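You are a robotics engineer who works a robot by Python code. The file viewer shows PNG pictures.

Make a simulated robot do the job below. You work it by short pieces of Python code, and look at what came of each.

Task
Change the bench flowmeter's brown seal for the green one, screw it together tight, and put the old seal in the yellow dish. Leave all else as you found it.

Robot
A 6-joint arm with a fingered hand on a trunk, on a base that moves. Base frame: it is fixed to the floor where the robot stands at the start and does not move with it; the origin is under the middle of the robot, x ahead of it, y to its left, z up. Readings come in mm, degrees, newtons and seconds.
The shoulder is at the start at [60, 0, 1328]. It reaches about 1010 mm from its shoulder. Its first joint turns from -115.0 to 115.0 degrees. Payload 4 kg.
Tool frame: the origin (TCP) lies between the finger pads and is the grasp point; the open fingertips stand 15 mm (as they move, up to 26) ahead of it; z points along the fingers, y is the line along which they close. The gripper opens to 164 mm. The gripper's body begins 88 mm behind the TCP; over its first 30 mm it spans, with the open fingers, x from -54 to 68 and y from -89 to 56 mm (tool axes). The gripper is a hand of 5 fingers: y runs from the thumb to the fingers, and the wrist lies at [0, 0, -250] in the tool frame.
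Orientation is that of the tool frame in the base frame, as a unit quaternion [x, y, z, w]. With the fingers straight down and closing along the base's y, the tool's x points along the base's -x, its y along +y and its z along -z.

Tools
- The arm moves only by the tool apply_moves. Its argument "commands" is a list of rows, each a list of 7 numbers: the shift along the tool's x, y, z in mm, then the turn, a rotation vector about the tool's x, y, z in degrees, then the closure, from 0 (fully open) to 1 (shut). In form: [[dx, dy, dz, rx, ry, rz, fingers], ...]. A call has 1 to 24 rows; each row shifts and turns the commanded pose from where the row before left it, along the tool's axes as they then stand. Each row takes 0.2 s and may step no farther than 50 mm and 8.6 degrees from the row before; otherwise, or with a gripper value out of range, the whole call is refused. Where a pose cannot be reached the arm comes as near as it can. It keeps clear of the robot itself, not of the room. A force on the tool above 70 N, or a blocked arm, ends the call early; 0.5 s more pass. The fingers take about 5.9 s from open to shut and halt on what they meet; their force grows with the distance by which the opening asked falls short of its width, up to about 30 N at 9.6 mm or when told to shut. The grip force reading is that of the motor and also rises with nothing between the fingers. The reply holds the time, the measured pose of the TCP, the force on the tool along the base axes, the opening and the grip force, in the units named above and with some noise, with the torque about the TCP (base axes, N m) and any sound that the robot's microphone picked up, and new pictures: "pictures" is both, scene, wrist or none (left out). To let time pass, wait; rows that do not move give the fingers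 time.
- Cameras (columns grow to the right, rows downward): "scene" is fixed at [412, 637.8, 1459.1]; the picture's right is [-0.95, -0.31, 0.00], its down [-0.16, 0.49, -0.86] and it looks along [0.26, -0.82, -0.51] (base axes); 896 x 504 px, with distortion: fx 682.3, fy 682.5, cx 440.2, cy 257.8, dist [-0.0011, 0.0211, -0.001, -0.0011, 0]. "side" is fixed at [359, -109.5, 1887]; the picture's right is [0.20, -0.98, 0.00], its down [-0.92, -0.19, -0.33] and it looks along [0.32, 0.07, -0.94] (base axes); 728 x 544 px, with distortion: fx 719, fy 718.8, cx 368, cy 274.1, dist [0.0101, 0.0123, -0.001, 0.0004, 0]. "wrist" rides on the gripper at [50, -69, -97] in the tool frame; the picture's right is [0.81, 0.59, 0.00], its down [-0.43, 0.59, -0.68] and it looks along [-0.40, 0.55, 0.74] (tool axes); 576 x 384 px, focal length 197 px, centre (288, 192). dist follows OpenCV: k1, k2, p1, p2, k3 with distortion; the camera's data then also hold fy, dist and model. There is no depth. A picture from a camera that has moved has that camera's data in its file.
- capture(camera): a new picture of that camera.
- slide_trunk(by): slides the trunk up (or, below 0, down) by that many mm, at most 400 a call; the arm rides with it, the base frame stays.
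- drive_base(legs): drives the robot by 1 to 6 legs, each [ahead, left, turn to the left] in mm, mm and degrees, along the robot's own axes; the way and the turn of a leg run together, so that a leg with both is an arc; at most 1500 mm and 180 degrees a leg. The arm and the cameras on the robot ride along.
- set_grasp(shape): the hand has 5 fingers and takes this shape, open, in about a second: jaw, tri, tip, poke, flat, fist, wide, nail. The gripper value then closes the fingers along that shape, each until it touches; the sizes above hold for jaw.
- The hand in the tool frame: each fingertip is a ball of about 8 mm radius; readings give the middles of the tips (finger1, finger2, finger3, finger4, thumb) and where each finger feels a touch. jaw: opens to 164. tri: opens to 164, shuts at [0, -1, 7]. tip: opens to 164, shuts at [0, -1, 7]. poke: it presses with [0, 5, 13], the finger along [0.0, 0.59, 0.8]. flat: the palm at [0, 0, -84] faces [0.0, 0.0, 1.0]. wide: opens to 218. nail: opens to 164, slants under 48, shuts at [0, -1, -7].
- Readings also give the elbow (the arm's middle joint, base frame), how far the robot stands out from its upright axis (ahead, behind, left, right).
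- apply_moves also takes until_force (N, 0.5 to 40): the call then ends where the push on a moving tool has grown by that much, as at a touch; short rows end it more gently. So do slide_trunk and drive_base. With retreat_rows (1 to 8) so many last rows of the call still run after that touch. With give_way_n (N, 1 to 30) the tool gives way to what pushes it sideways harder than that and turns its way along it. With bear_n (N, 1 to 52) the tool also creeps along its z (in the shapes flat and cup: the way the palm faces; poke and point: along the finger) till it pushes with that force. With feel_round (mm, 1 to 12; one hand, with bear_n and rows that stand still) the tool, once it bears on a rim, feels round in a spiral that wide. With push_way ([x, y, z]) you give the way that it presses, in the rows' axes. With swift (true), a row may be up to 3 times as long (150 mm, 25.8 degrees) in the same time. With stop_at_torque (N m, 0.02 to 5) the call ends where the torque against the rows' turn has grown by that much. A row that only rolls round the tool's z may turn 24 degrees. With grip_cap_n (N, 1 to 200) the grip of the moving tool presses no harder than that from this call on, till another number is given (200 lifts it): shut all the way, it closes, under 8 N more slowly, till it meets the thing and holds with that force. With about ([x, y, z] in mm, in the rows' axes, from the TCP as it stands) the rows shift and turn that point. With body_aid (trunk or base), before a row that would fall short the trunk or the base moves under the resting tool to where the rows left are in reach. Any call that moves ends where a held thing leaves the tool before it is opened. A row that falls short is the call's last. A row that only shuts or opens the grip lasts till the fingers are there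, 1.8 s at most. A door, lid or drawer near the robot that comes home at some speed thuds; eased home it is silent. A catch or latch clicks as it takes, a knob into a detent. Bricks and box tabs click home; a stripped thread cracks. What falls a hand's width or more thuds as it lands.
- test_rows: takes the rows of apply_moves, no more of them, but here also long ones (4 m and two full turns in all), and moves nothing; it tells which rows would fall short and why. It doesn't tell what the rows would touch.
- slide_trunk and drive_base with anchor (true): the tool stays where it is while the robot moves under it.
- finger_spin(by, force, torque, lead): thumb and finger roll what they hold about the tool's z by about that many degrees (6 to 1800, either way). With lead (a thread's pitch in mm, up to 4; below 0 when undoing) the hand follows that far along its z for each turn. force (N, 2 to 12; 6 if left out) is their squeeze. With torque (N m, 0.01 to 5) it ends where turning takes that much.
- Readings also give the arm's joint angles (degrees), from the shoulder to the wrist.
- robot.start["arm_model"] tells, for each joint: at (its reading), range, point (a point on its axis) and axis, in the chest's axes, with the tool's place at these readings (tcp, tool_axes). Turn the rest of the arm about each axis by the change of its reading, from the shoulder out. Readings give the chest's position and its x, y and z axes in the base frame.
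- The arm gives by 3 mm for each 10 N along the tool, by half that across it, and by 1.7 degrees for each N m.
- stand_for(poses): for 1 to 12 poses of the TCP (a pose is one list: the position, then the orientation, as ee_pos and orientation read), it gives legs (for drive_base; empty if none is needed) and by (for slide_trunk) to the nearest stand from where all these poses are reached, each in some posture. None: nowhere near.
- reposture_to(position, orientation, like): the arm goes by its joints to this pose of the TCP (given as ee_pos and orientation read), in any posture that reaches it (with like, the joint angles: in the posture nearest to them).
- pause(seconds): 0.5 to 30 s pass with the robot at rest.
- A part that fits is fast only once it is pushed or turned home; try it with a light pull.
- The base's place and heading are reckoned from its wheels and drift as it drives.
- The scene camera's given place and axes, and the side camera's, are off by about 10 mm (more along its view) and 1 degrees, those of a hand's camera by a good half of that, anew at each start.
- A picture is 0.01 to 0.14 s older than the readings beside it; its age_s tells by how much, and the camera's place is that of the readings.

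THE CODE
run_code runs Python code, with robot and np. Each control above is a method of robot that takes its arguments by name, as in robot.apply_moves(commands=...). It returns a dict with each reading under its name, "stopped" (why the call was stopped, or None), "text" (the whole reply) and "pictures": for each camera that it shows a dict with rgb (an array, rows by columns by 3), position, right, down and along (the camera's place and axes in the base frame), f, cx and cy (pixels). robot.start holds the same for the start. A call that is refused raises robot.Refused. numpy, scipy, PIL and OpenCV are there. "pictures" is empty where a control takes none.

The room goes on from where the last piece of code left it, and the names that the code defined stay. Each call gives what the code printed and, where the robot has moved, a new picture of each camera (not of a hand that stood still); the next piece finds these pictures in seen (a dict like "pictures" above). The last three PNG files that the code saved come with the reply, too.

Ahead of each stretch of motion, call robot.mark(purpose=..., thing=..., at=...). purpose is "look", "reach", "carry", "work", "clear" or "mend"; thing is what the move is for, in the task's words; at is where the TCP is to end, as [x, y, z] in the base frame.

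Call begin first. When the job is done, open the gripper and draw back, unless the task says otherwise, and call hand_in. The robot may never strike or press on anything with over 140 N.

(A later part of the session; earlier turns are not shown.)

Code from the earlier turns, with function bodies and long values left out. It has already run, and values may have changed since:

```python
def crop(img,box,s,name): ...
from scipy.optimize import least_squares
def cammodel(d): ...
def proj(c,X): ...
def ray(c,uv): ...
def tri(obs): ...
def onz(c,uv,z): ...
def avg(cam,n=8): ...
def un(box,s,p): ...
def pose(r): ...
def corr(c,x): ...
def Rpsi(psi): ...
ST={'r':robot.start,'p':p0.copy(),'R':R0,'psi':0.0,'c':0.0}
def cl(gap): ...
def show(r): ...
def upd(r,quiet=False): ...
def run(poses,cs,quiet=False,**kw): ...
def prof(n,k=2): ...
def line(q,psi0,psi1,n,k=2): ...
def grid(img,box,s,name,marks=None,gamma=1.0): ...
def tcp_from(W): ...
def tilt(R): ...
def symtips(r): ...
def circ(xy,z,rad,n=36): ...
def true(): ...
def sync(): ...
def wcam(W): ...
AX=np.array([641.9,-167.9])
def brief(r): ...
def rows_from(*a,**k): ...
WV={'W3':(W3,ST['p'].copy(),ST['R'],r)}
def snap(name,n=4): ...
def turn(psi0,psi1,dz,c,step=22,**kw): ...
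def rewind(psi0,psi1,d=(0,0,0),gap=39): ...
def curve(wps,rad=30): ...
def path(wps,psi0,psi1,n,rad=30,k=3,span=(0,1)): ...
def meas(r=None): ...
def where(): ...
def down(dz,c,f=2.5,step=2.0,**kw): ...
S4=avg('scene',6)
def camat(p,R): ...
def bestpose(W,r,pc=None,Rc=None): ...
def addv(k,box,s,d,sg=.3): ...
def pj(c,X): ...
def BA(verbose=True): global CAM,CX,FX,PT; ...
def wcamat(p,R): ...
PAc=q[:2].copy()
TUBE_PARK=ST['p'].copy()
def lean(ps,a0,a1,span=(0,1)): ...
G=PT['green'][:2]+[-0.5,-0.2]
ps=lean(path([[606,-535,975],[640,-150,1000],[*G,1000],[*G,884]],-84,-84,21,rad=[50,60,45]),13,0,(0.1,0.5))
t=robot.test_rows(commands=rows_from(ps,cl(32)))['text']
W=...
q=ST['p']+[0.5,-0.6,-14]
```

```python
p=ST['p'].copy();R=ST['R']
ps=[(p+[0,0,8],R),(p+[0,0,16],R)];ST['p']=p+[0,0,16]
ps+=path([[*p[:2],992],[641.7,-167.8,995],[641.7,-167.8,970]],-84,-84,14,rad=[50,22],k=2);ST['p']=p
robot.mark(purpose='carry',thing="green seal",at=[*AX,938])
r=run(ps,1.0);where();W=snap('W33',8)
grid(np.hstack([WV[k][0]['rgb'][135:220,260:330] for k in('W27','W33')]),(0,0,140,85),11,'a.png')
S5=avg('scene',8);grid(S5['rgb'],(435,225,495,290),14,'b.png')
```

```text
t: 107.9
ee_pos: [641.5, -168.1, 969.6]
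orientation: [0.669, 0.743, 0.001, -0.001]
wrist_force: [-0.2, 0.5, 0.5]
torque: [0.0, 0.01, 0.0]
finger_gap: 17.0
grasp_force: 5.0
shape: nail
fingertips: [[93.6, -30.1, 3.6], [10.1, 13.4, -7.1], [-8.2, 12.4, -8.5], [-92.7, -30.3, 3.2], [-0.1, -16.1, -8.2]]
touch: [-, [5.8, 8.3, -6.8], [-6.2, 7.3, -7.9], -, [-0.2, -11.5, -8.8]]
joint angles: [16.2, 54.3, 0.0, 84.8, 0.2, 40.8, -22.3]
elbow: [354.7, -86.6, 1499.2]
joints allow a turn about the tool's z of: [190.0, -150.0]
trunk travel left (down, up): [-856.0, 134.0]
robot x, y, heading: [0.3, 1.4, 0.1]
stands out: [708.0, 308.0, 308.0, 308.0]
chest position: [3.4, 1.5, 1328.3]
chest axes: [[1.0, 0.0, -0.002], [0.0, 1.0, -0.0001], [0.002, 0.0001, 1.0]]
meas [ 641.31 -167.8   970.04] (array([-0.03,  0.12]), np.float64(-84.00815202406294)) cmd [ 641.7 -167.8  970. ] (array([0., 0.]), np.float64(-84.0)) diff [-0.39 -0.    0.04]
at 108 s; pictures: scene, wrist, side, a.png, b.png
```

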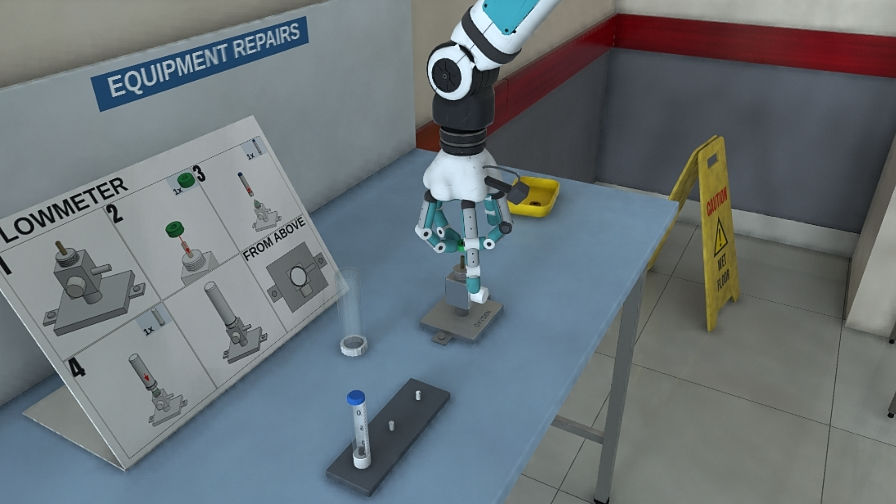

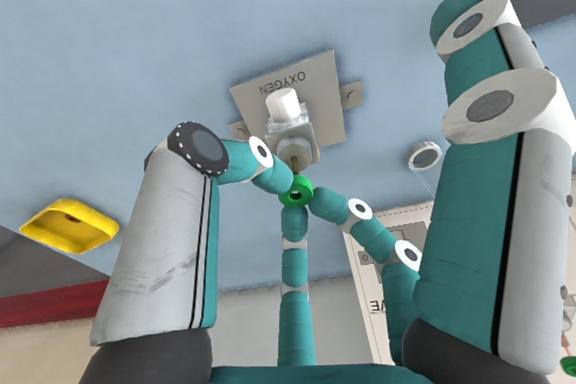

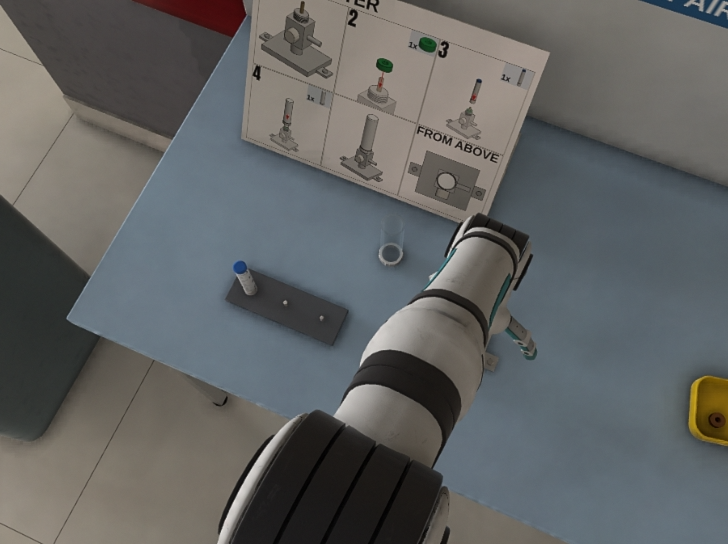

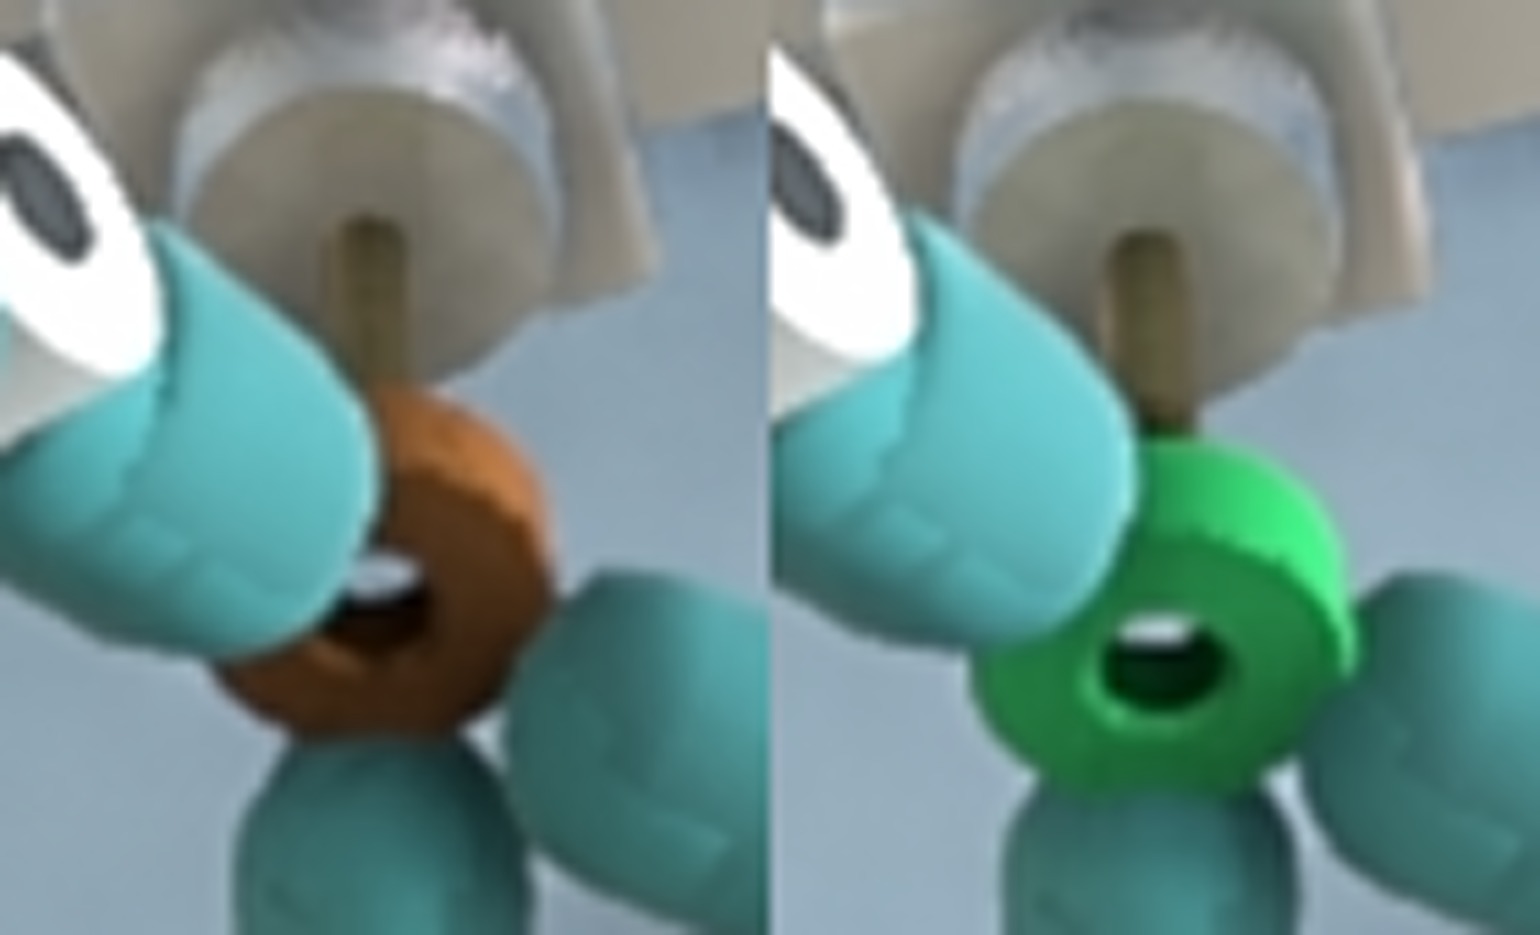

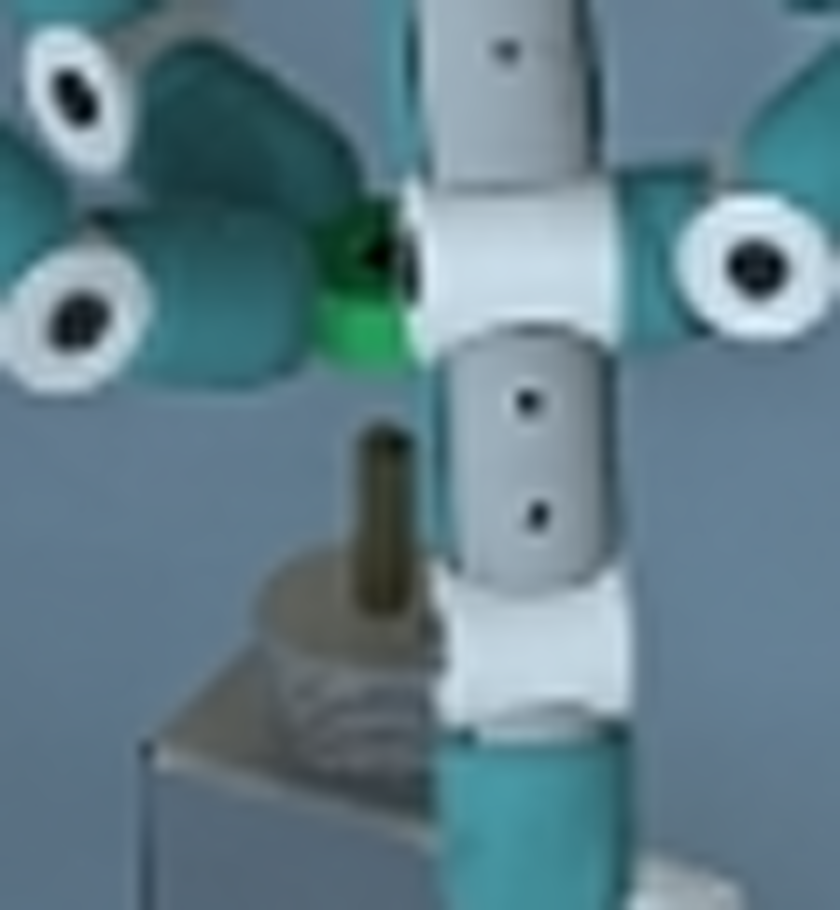

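```python
c=wcamat([0,0,0],Rpsi(-84))
def fitc(c,uvs,z,rad=None):
    X=np.array([onz(c,uv,z)[:2] for uv in uvs])
    s=least_squares(lambda x:np.linalg.norm(X-x[:2],axis=1)-(x[2] if rad is None else rad),[*X.mean(0),10]);return s.x
b=(260-70,135)
print('green hole',onz(c,un(b,11,(1163,668)),8.2))
print('green rim',fitc(c,[un(b,11,p) for p in[(970,665),(1357,665),(1160,801),(1160,531),(1020,760),(1290,567)]],8.2))
print('neck',fitc(c,[un(b,11,p) for p in[(1152,98),(965,250),(1338,255),(1290,350),(1030,135),(1275,135),(1210,395)]],938-970))
print('neck27',fitc(c,[un((260,135),11,p) for p in[(372,86),(186,235),(558,240),(510,335),(250,122),(495,122),(430,381)]],938-972))
print('W25 brown',onz(c,un((240,135),7,(384,412)),946-940.3),'pin',onz(c,un((240,135),7,(383,515)),957.3-940.3))
print('scene',onz(CAM['S'],un((435,225),14,(380,252)),978.2),onz(CAM['S'],un((435,225),14,(384,440)),957))
```

```text
green hole [-0.69  0.54  8.2 ]
green rim [-0.27  0.24 10.36]
neck [-0.16  0.48 12.48]
neck27 [-0.28 -0.17 12.53]
W25 brown [-0.18 -0.27  5.7 ] pin [ 0.35 -0.95 17.  ]
scene [ 642.67 -168.82  978.2 ] [ 642.06 -168.11  957.  ]
at 108 s; pictures: none, as the robot has not moved
```

```python
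robot.mark(purpose='carry',thing="green seal",at=[*AX,938])
r=down(36,1.0,2.5,3.0);W=snap('W34',6);print(r['touch'])
grid(np.hstack([WV[k][0]['rgb'][135:250,240:350] for k in('W26','W34')]),(0,0,220,115),7,'a.png')
S5=avg('scene',8);grid(S5['rgb'],(435,225,495,290),14,'b.png')
```

```text
{'t': 111.0, 'stopped': "stopped in row 12: the force on the tool changed by as much as was asked; the commanded pose now lies on the row's line, as far along as the tool got", 'ee_pos': [643.0, -167.5, 937.0], 'wrist_force': [0.0, -0.7, 0.6], 'torque': [-0.01, 0.01, -0.01], 'finger_gap': 16.9, 'grasp_force': 5.0} j6 -22.2
  >> stopped in row 12: the force on the tool changed by as much as was asked; the commanded pose now lies on the row's line, as far along as the tool got
meas [ 642.21 -167.05  936.68] (array([-0.01,  0.15]), np.float64(-84.03732678095616)) cmd [ 641.7  -167.8   936.68] (array([0., 0.]), np.float64(-84.0)) diff [0.51 0.75 0.  ]
[None, [7.0, 7.0, -7.5], [-6.4, 6.8, -7.3], None, [0.2, -11.6, -8.1]]
at 111 s; pictures: scene, wrist, side, a.png, b.png
```

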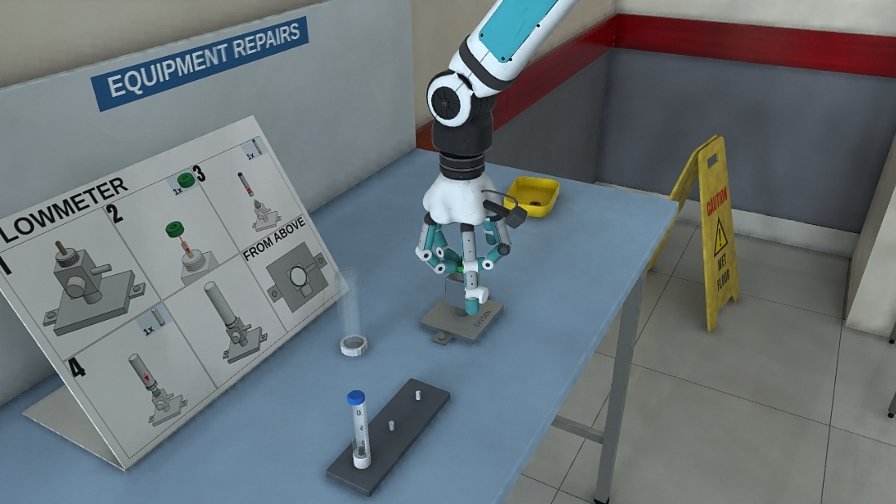

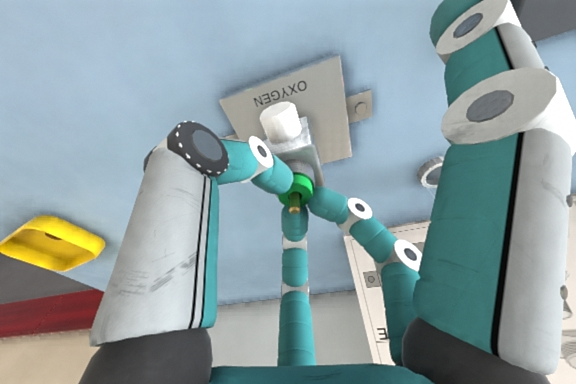

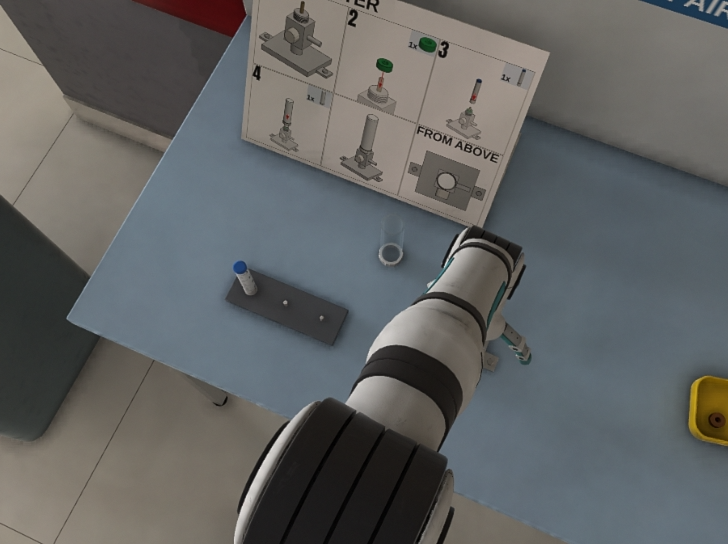

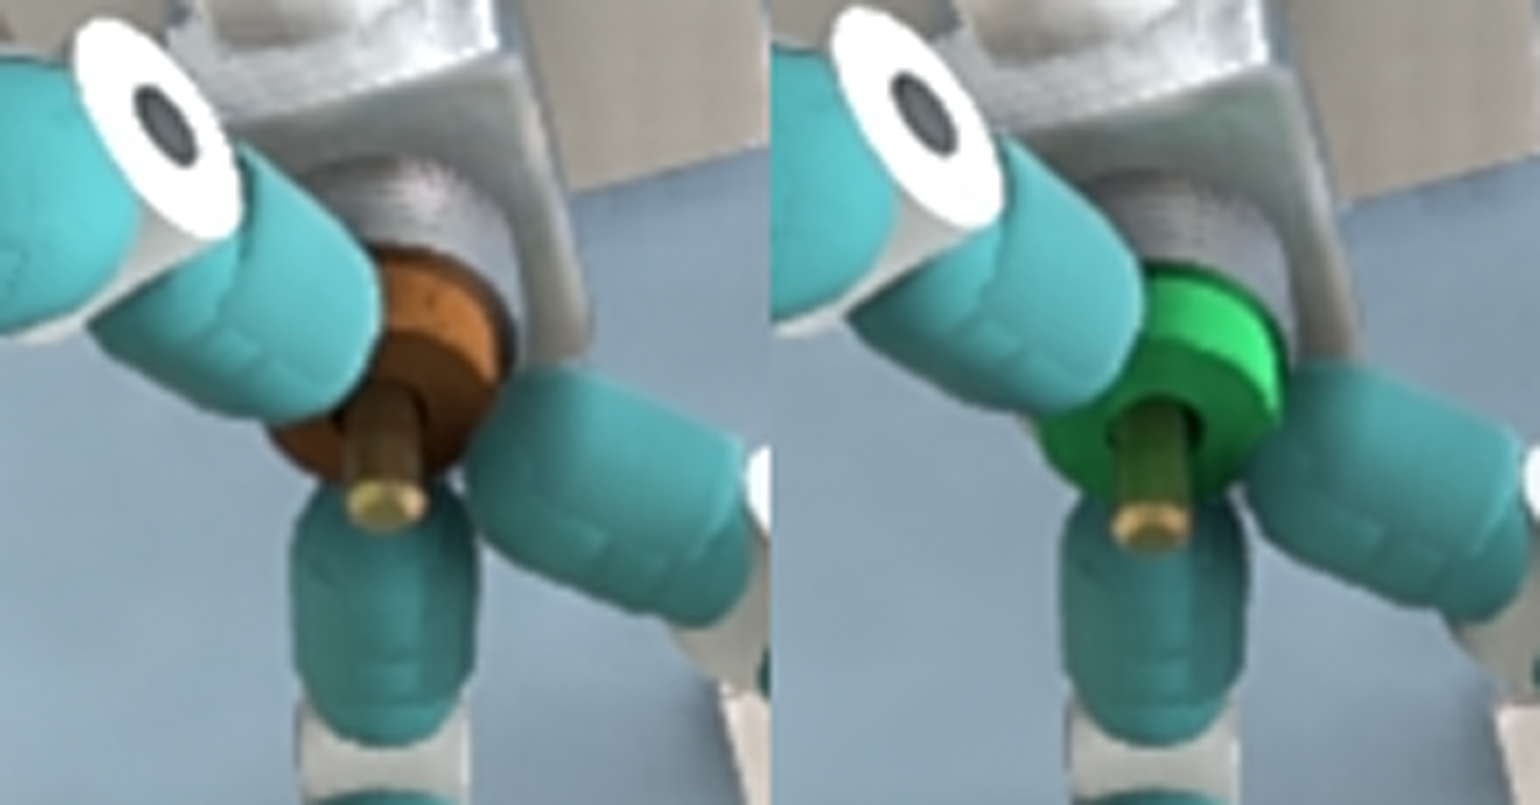

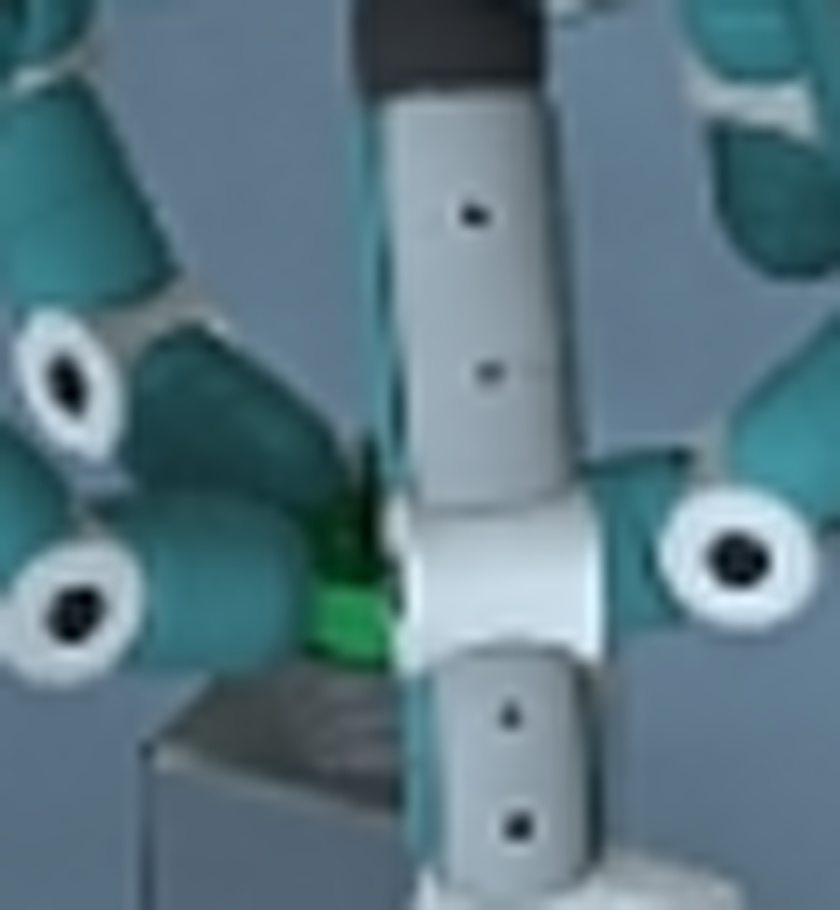

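```python
p=ST['p'].copy()
robot.mark(purpose='clear',thing="green seal",at=[644,-140,1020])
ps=[(p,ST['R'])]+path([[*p[:2],1005],[644,-140,1020]],-84,-84,6,rad=25,k=2)
r=run(ps,cl(36),quiet=True,grip_cap_n=10);brief(r)
robot.mark(purpose='reach',thing="flowmeter's inner tube",at=list(TUBE_PARK))
r=upd(robot.set_grasp(shape='jaw'),True);brief(r)
ps=path([[*PAc,1030],[*PAc,990]],-84,-34,19,rad=35)
r=run(ps,cl(32),quiet=True);brief(r);where();W=snap('W35')
S6=avg('scene',8);D2=avg('side',8)
grid(np.hstack([S4['rgb'][248:288,445:480],S6['rgb'][248:288,445:480]]),(0,0,70,40),20,'b.png')
c=wcamat(*bestpose(W,r,ST['p'],ST['R']))
grid(W['rgb'],(240,80,350,240),6,'a.png',proj(c,np.vstack([circ(PT['pegA'],959.3,9),circ(PT['pegA'],860.7,9.5)])))
```

```text
{'t': 113.8, 'ee_pos': [645.1, -139.2, 1020.8], 'wrist_force': [0.0, 0.8, 0.3], 'torque': [0.01, 0.05, 0.04], 'finger_gap': 35.7, 'grasp_force': 0.1} j6 -19.5
{'t': 114.8, 'ee_pos': [645.0, -139.5, 1020.7], 'wrist_force': [-0.6, 0.3, -0.8], 'torque': [0.0, -0.02, 0.03], 'finger_gap': 158.7, 'grasp_force': 0.0} j6 -19.6
{'t': 119.4, 'ee_pos': [666.7, 143.0, 991.6], 'wrist_force': [0.2, 0.6, -0.2], 'torque': [-0.03, -0.04, 0.01], 'finger_gap': 32.2, 'grasp_force': 0.2} j6 -42.8
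meas [667.13 143.07 990.78] (array([-0.2 ,  0.13]), np.float64(-34.28542904689548)) cmd [666.41 141.76 990.  ] (array([0., 0.]), np.float64(-34.00000000000001)) diff [0.72 1.31 0.78]
at 119 s; pictures: scene, wrist, side, b.png, a.png
```

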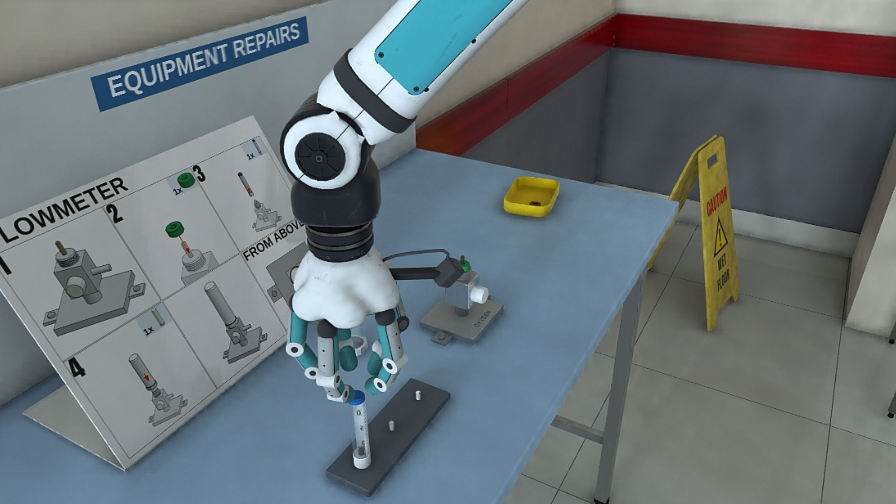

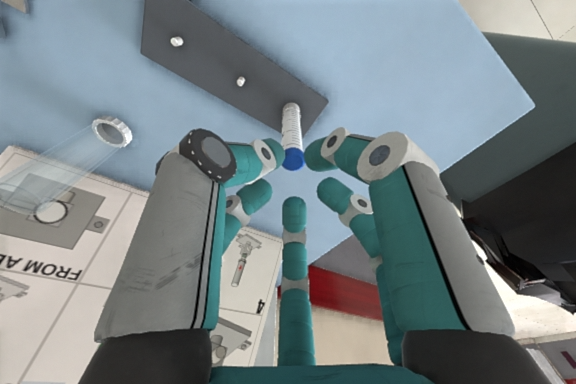

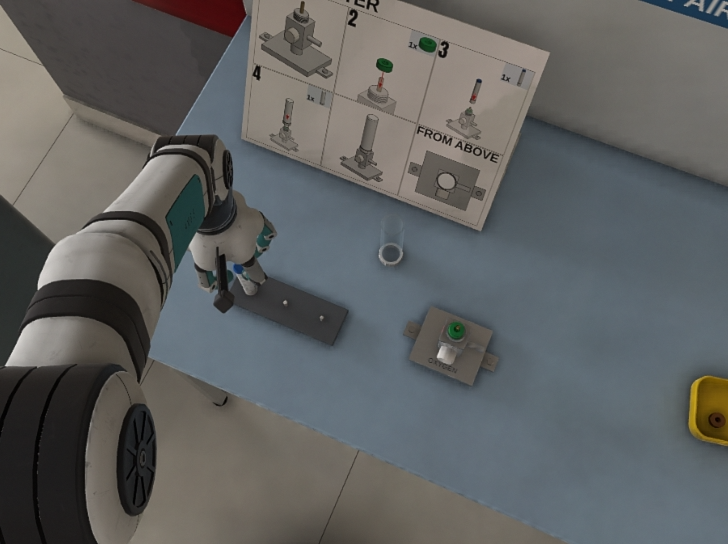

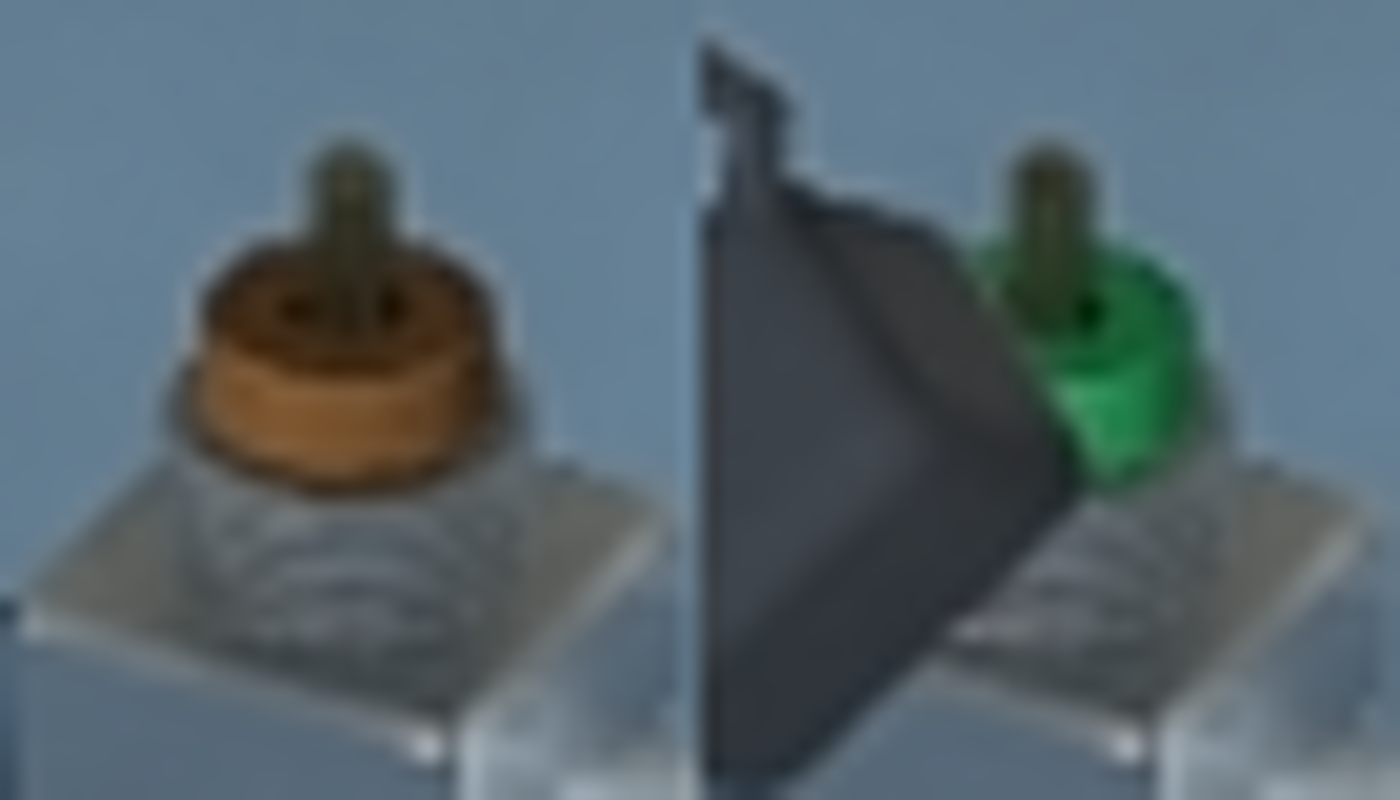

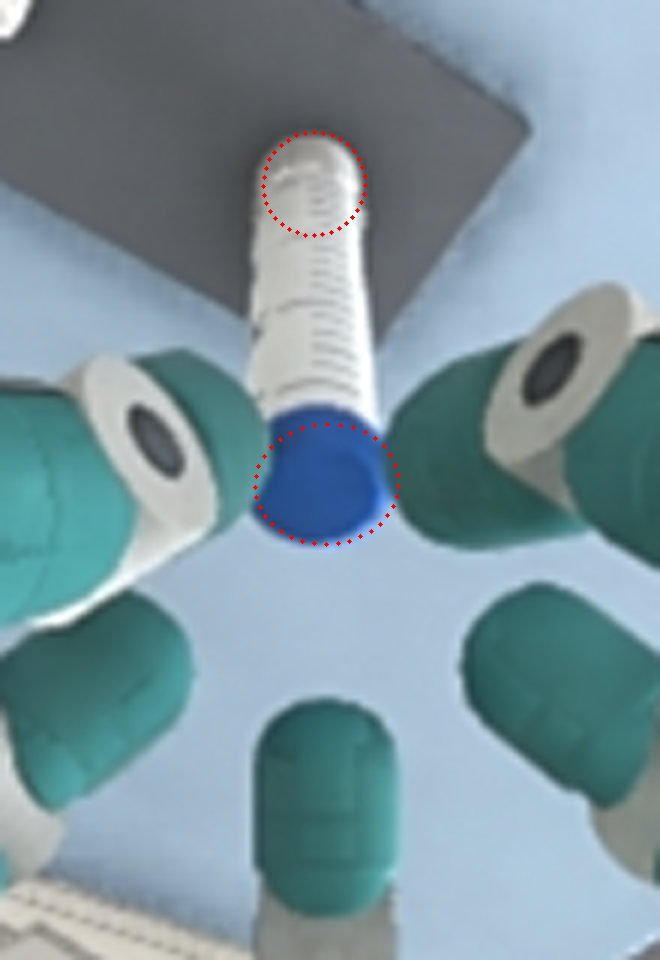

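```python
q=np.array([PAc[0]+0.6,PAc[1],940.0])
ps=line(q,-34,-34,5,2);r=run(ps+[ps[-1]]*3,[cl(32)]*5+[1.0]*3,grip_cap_n=7.5);where();snap('W36')
if 6<r['finger_gap']<14 and not r['stopped']:
    robot.mark(purpose='carry',thing="flowmeter's inner tube",at=[*AX,1025])
    p=ST['p'].copy();R=ST['R']
    ps=[(p+[0,0,5],R),(p+[0,0,14],R)];ST['p']=p+[0,0,14]
    ps+=path([[*p[:2],1010],[646,-120,1075],[*AX,1065]],-34,-34,15,rad=[45,40],k=3);ST['p']=p
    r=run(ps,1.0,quiet=True);brief(r);where();snap('W37',8)
    grid(np.hstack([WV[k][0]['rgb'][90:160,265:320] for k in('W20','W37')]),(0,0,110,70),14,'a.png')
    S7=avg('scene',8)
    grid(np.hstack([S4['rgb'][220:280,445:480],S7['rgb'][220:280,445:480]]),(0,0,70,60),16,'b.png')
    grid(np.hstack([WV[k][0]['rgb'][80:240,240:350] for k in('W20','W36','W37')]),(0,0,330,160),5,'c.png')
```

```text
t: 122.7
ee_pos: [668.5, 141.9, 940.2]
orientation: [0.295, 0.956, 0.001, -0.002]
wrist_force: [0.8, -0.6, 1.0]
mean force: [-0.21, 0.41, 0.82]
torque: [0.02, -0.01, 0.0]
finger_gap: 10.6
grasp_force: 7.0
shape: jaw
fingertips: [[13.8, -4.2, 6.9], [9.2, 13.2, 6.9], [-9.1, 12.2, 7.0], [-13.8, -4.7, 5.7], [-0.2, -13.2, 7.6]]
touch: [[8.5, -2.2, 7.5], [5.8, 8.2, 5.8], [-6.4, 7.8, 7.2], [-8.1, -3.4, 5.7], [1.2, -8.1, 6.7]]
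joint angles: [-13.0, 60.2, 0.0, 78.4, 0.3, 41.4, -43.0]
elbow: [376.1, 77.4, 1467.3]
joints allow a turn about the tool's z of: [210.0, -130.0]
trunk travel left (down, up): [-856.0, 134.0]
robot x, y, heading: [0.3, 1.4, 0.1]
stands out: [726.0, 308.0, 308.0, 308.0]
chest position: [2.7, 2.1, 1327.4]
chest axes: [[1.0, 0.0, -0.0021], [0.0, 1.0, -0.0014], [0.0021, 0.0014, 1.0]]
meas [667.55 141.65 939.94] (array([-0.18,  0.12]), np.float64(-34.28159541181047)) cmd [667.01 141.76 940.  ] (array([0., 0.]), np.float64(-34.00000000000001)) diff [ 0.55 -0.11 -0.06]
{'t': 127.3, 'ee_pos': [642.3, -167.5, 1066.4], 'wrist_force': [-0.3, -0.1, -0.3], 'torque': [0.03, 0.0, -0.02], 'finger_gap': 10.1, 'grasp_force': 7.7} j6 -71.6
meas [ 642.79 -167.75 1066.69] (array([-0.12, -0.22]), np.float64(-34.223741113535944)) cmd [ 641.9 -167.9 1065. ] (array([0., 0.]), np.float64(-34.00000000000001)) diff [0.89 0.15 1.69]
at 127 s; pictures: scene, wrist, side, a.png, b.png, c.png
```

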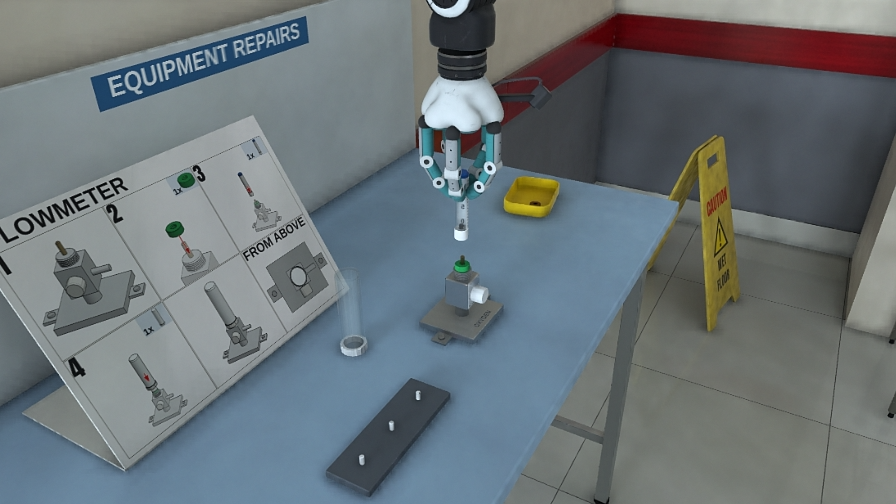

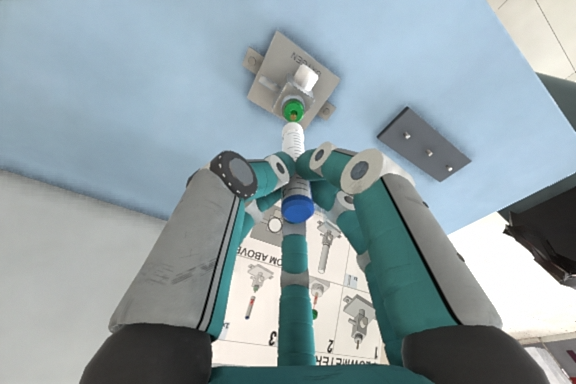

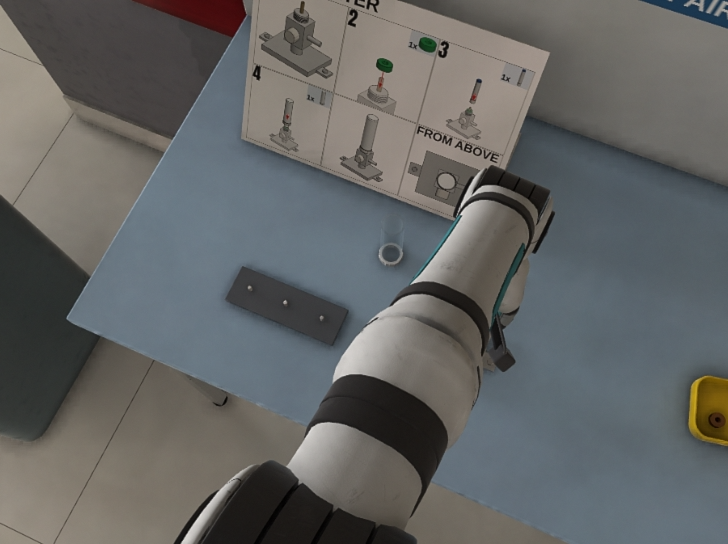

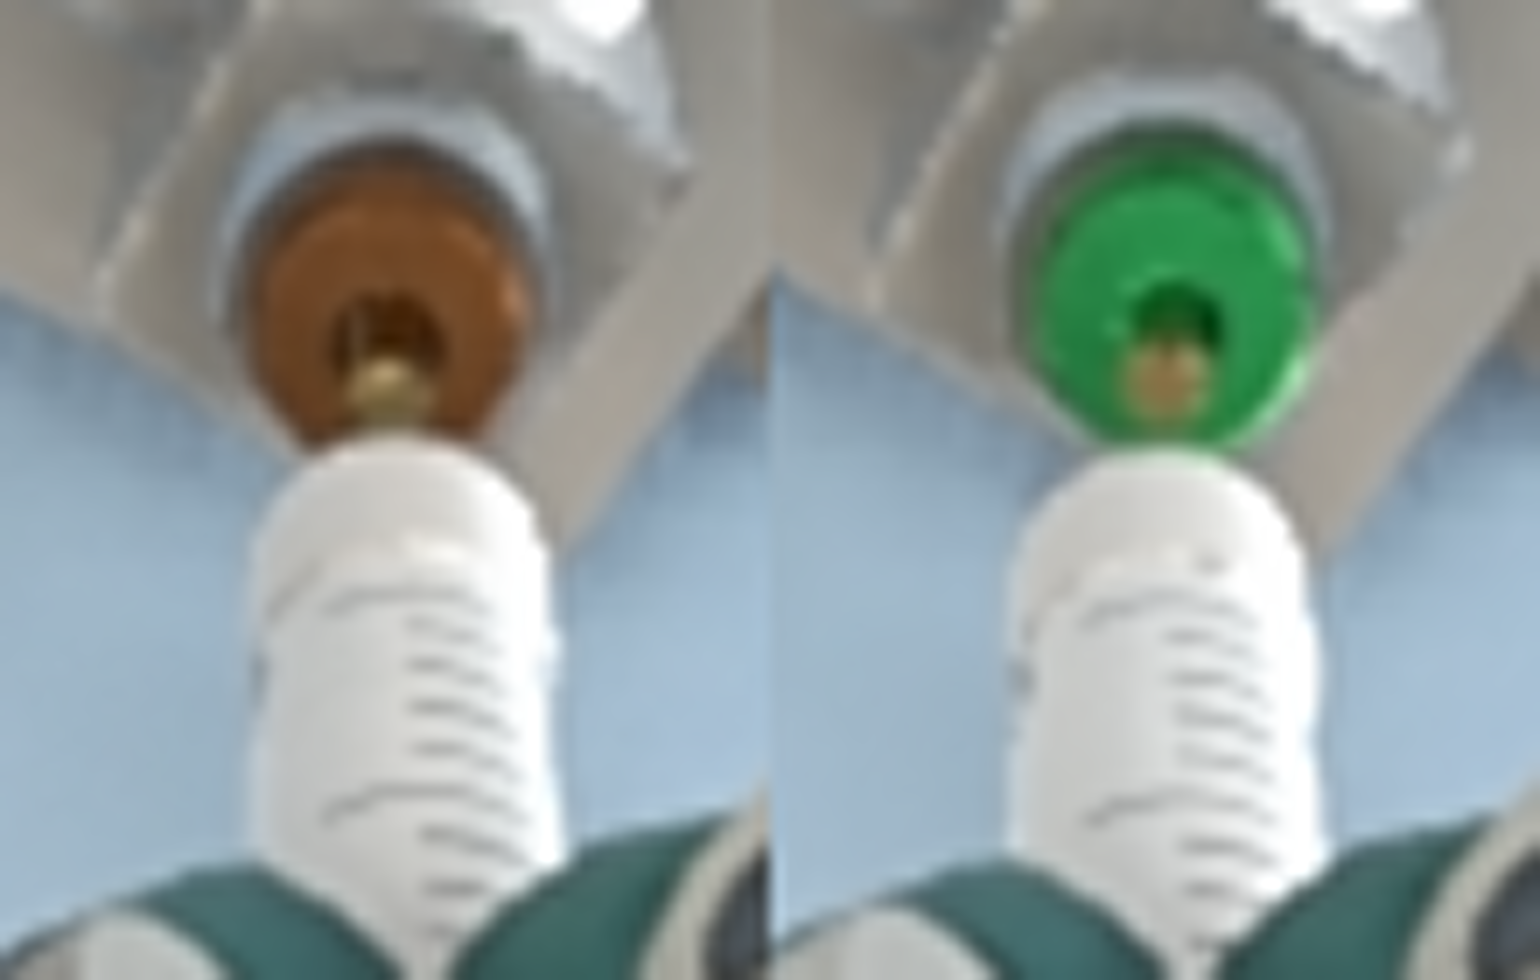

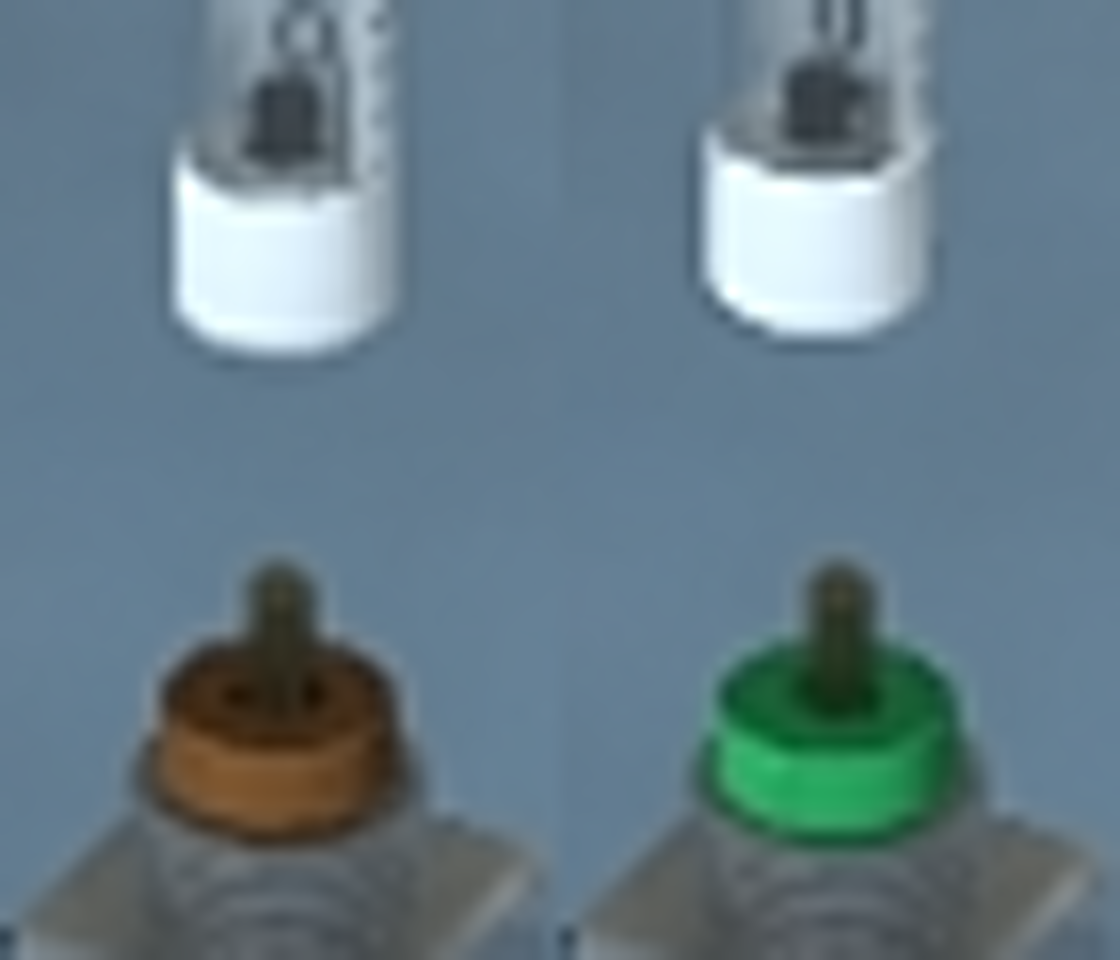

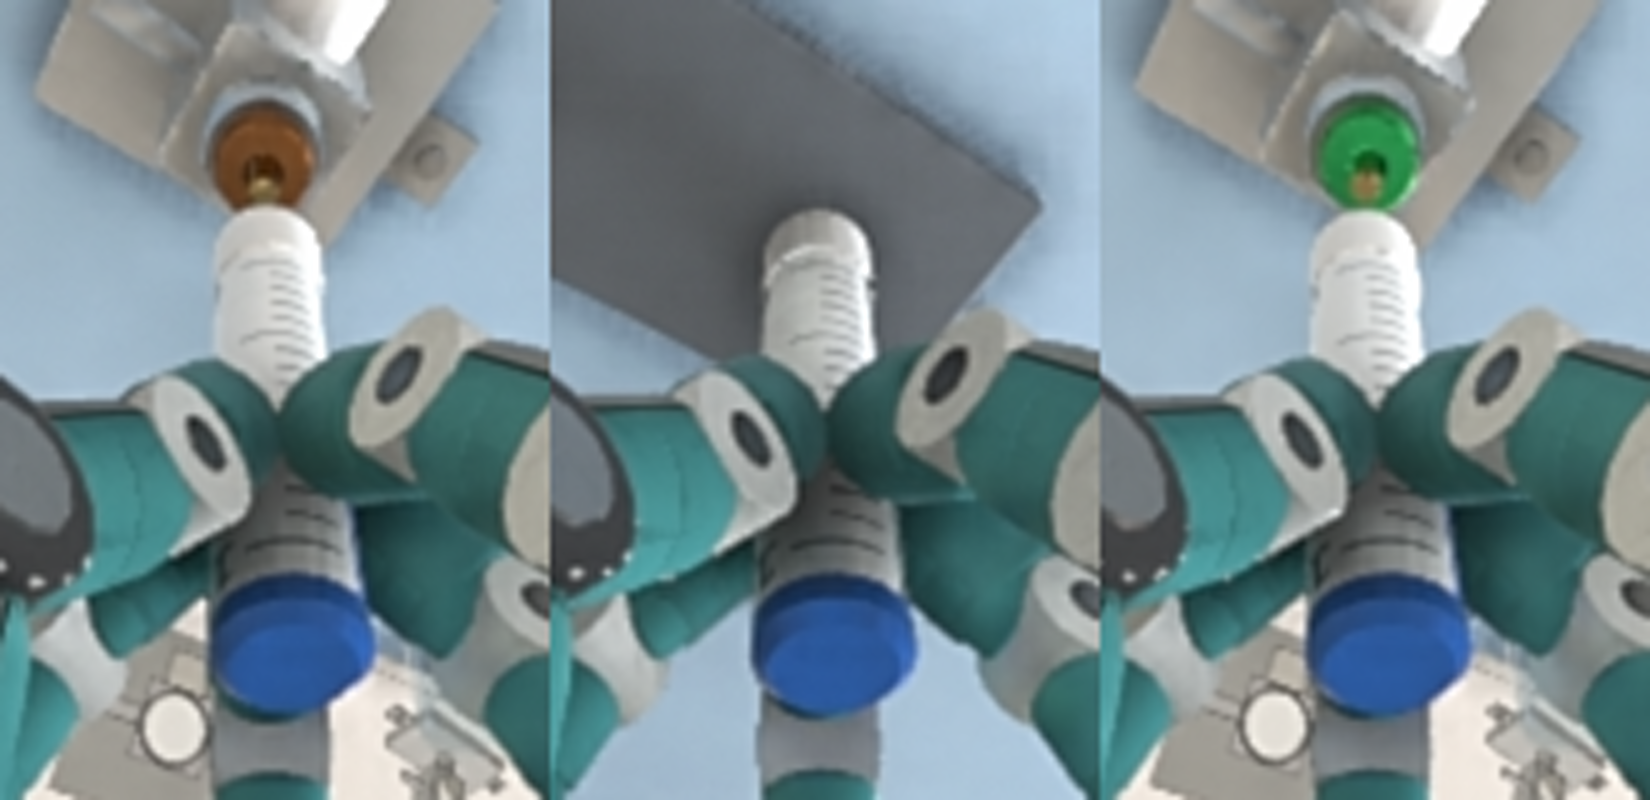

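```python
q=ST['p']+[-2.5,0.3,-19]
r=run(line(q,-34,-34,3,2),1.0,quiet=True);brief(r);where();snap('W38',6)
S8=avg('scene',8)
zb=meas()[0][2]-(940-860.7)
grid(S8['rgb'],(445,230,480,280),20,'b.png',proj(CAM['S'],np.vstack([circ(PT['pin'],zb,9.5),circ(PT['pin'],946,10.5),circ(PT['pin'],957,3,10)])))
grid(np.hstack([WV[k][0]['rgb'][90:160,265:320] for k in('W19','W38')]),(0,0,110,70),14,'a.png')
```

```text
{'t': 128.2, 'ee_pos': [639.4, -166.9, 1045.6], 'wrist_force': [1.1, -0.7, 0.7], 'torque': [0.04, 0.02, 0.05], 'finger_gap': 10.1, 'grasp_force': 7.8} j6 -71.6
meas [ 640.02 -167.07 1046.14] (array([-0.14, -0.16]), np.float64(-34.1980967347056)) cmd [ 639.4 -167.6 1046. ] (array([0., 0.]), np.float64(-34.00000000000001)) diff [0.62 0.53 0.14]
at 128 s; pictures: scene, wrist, side, b.png, a.png
```

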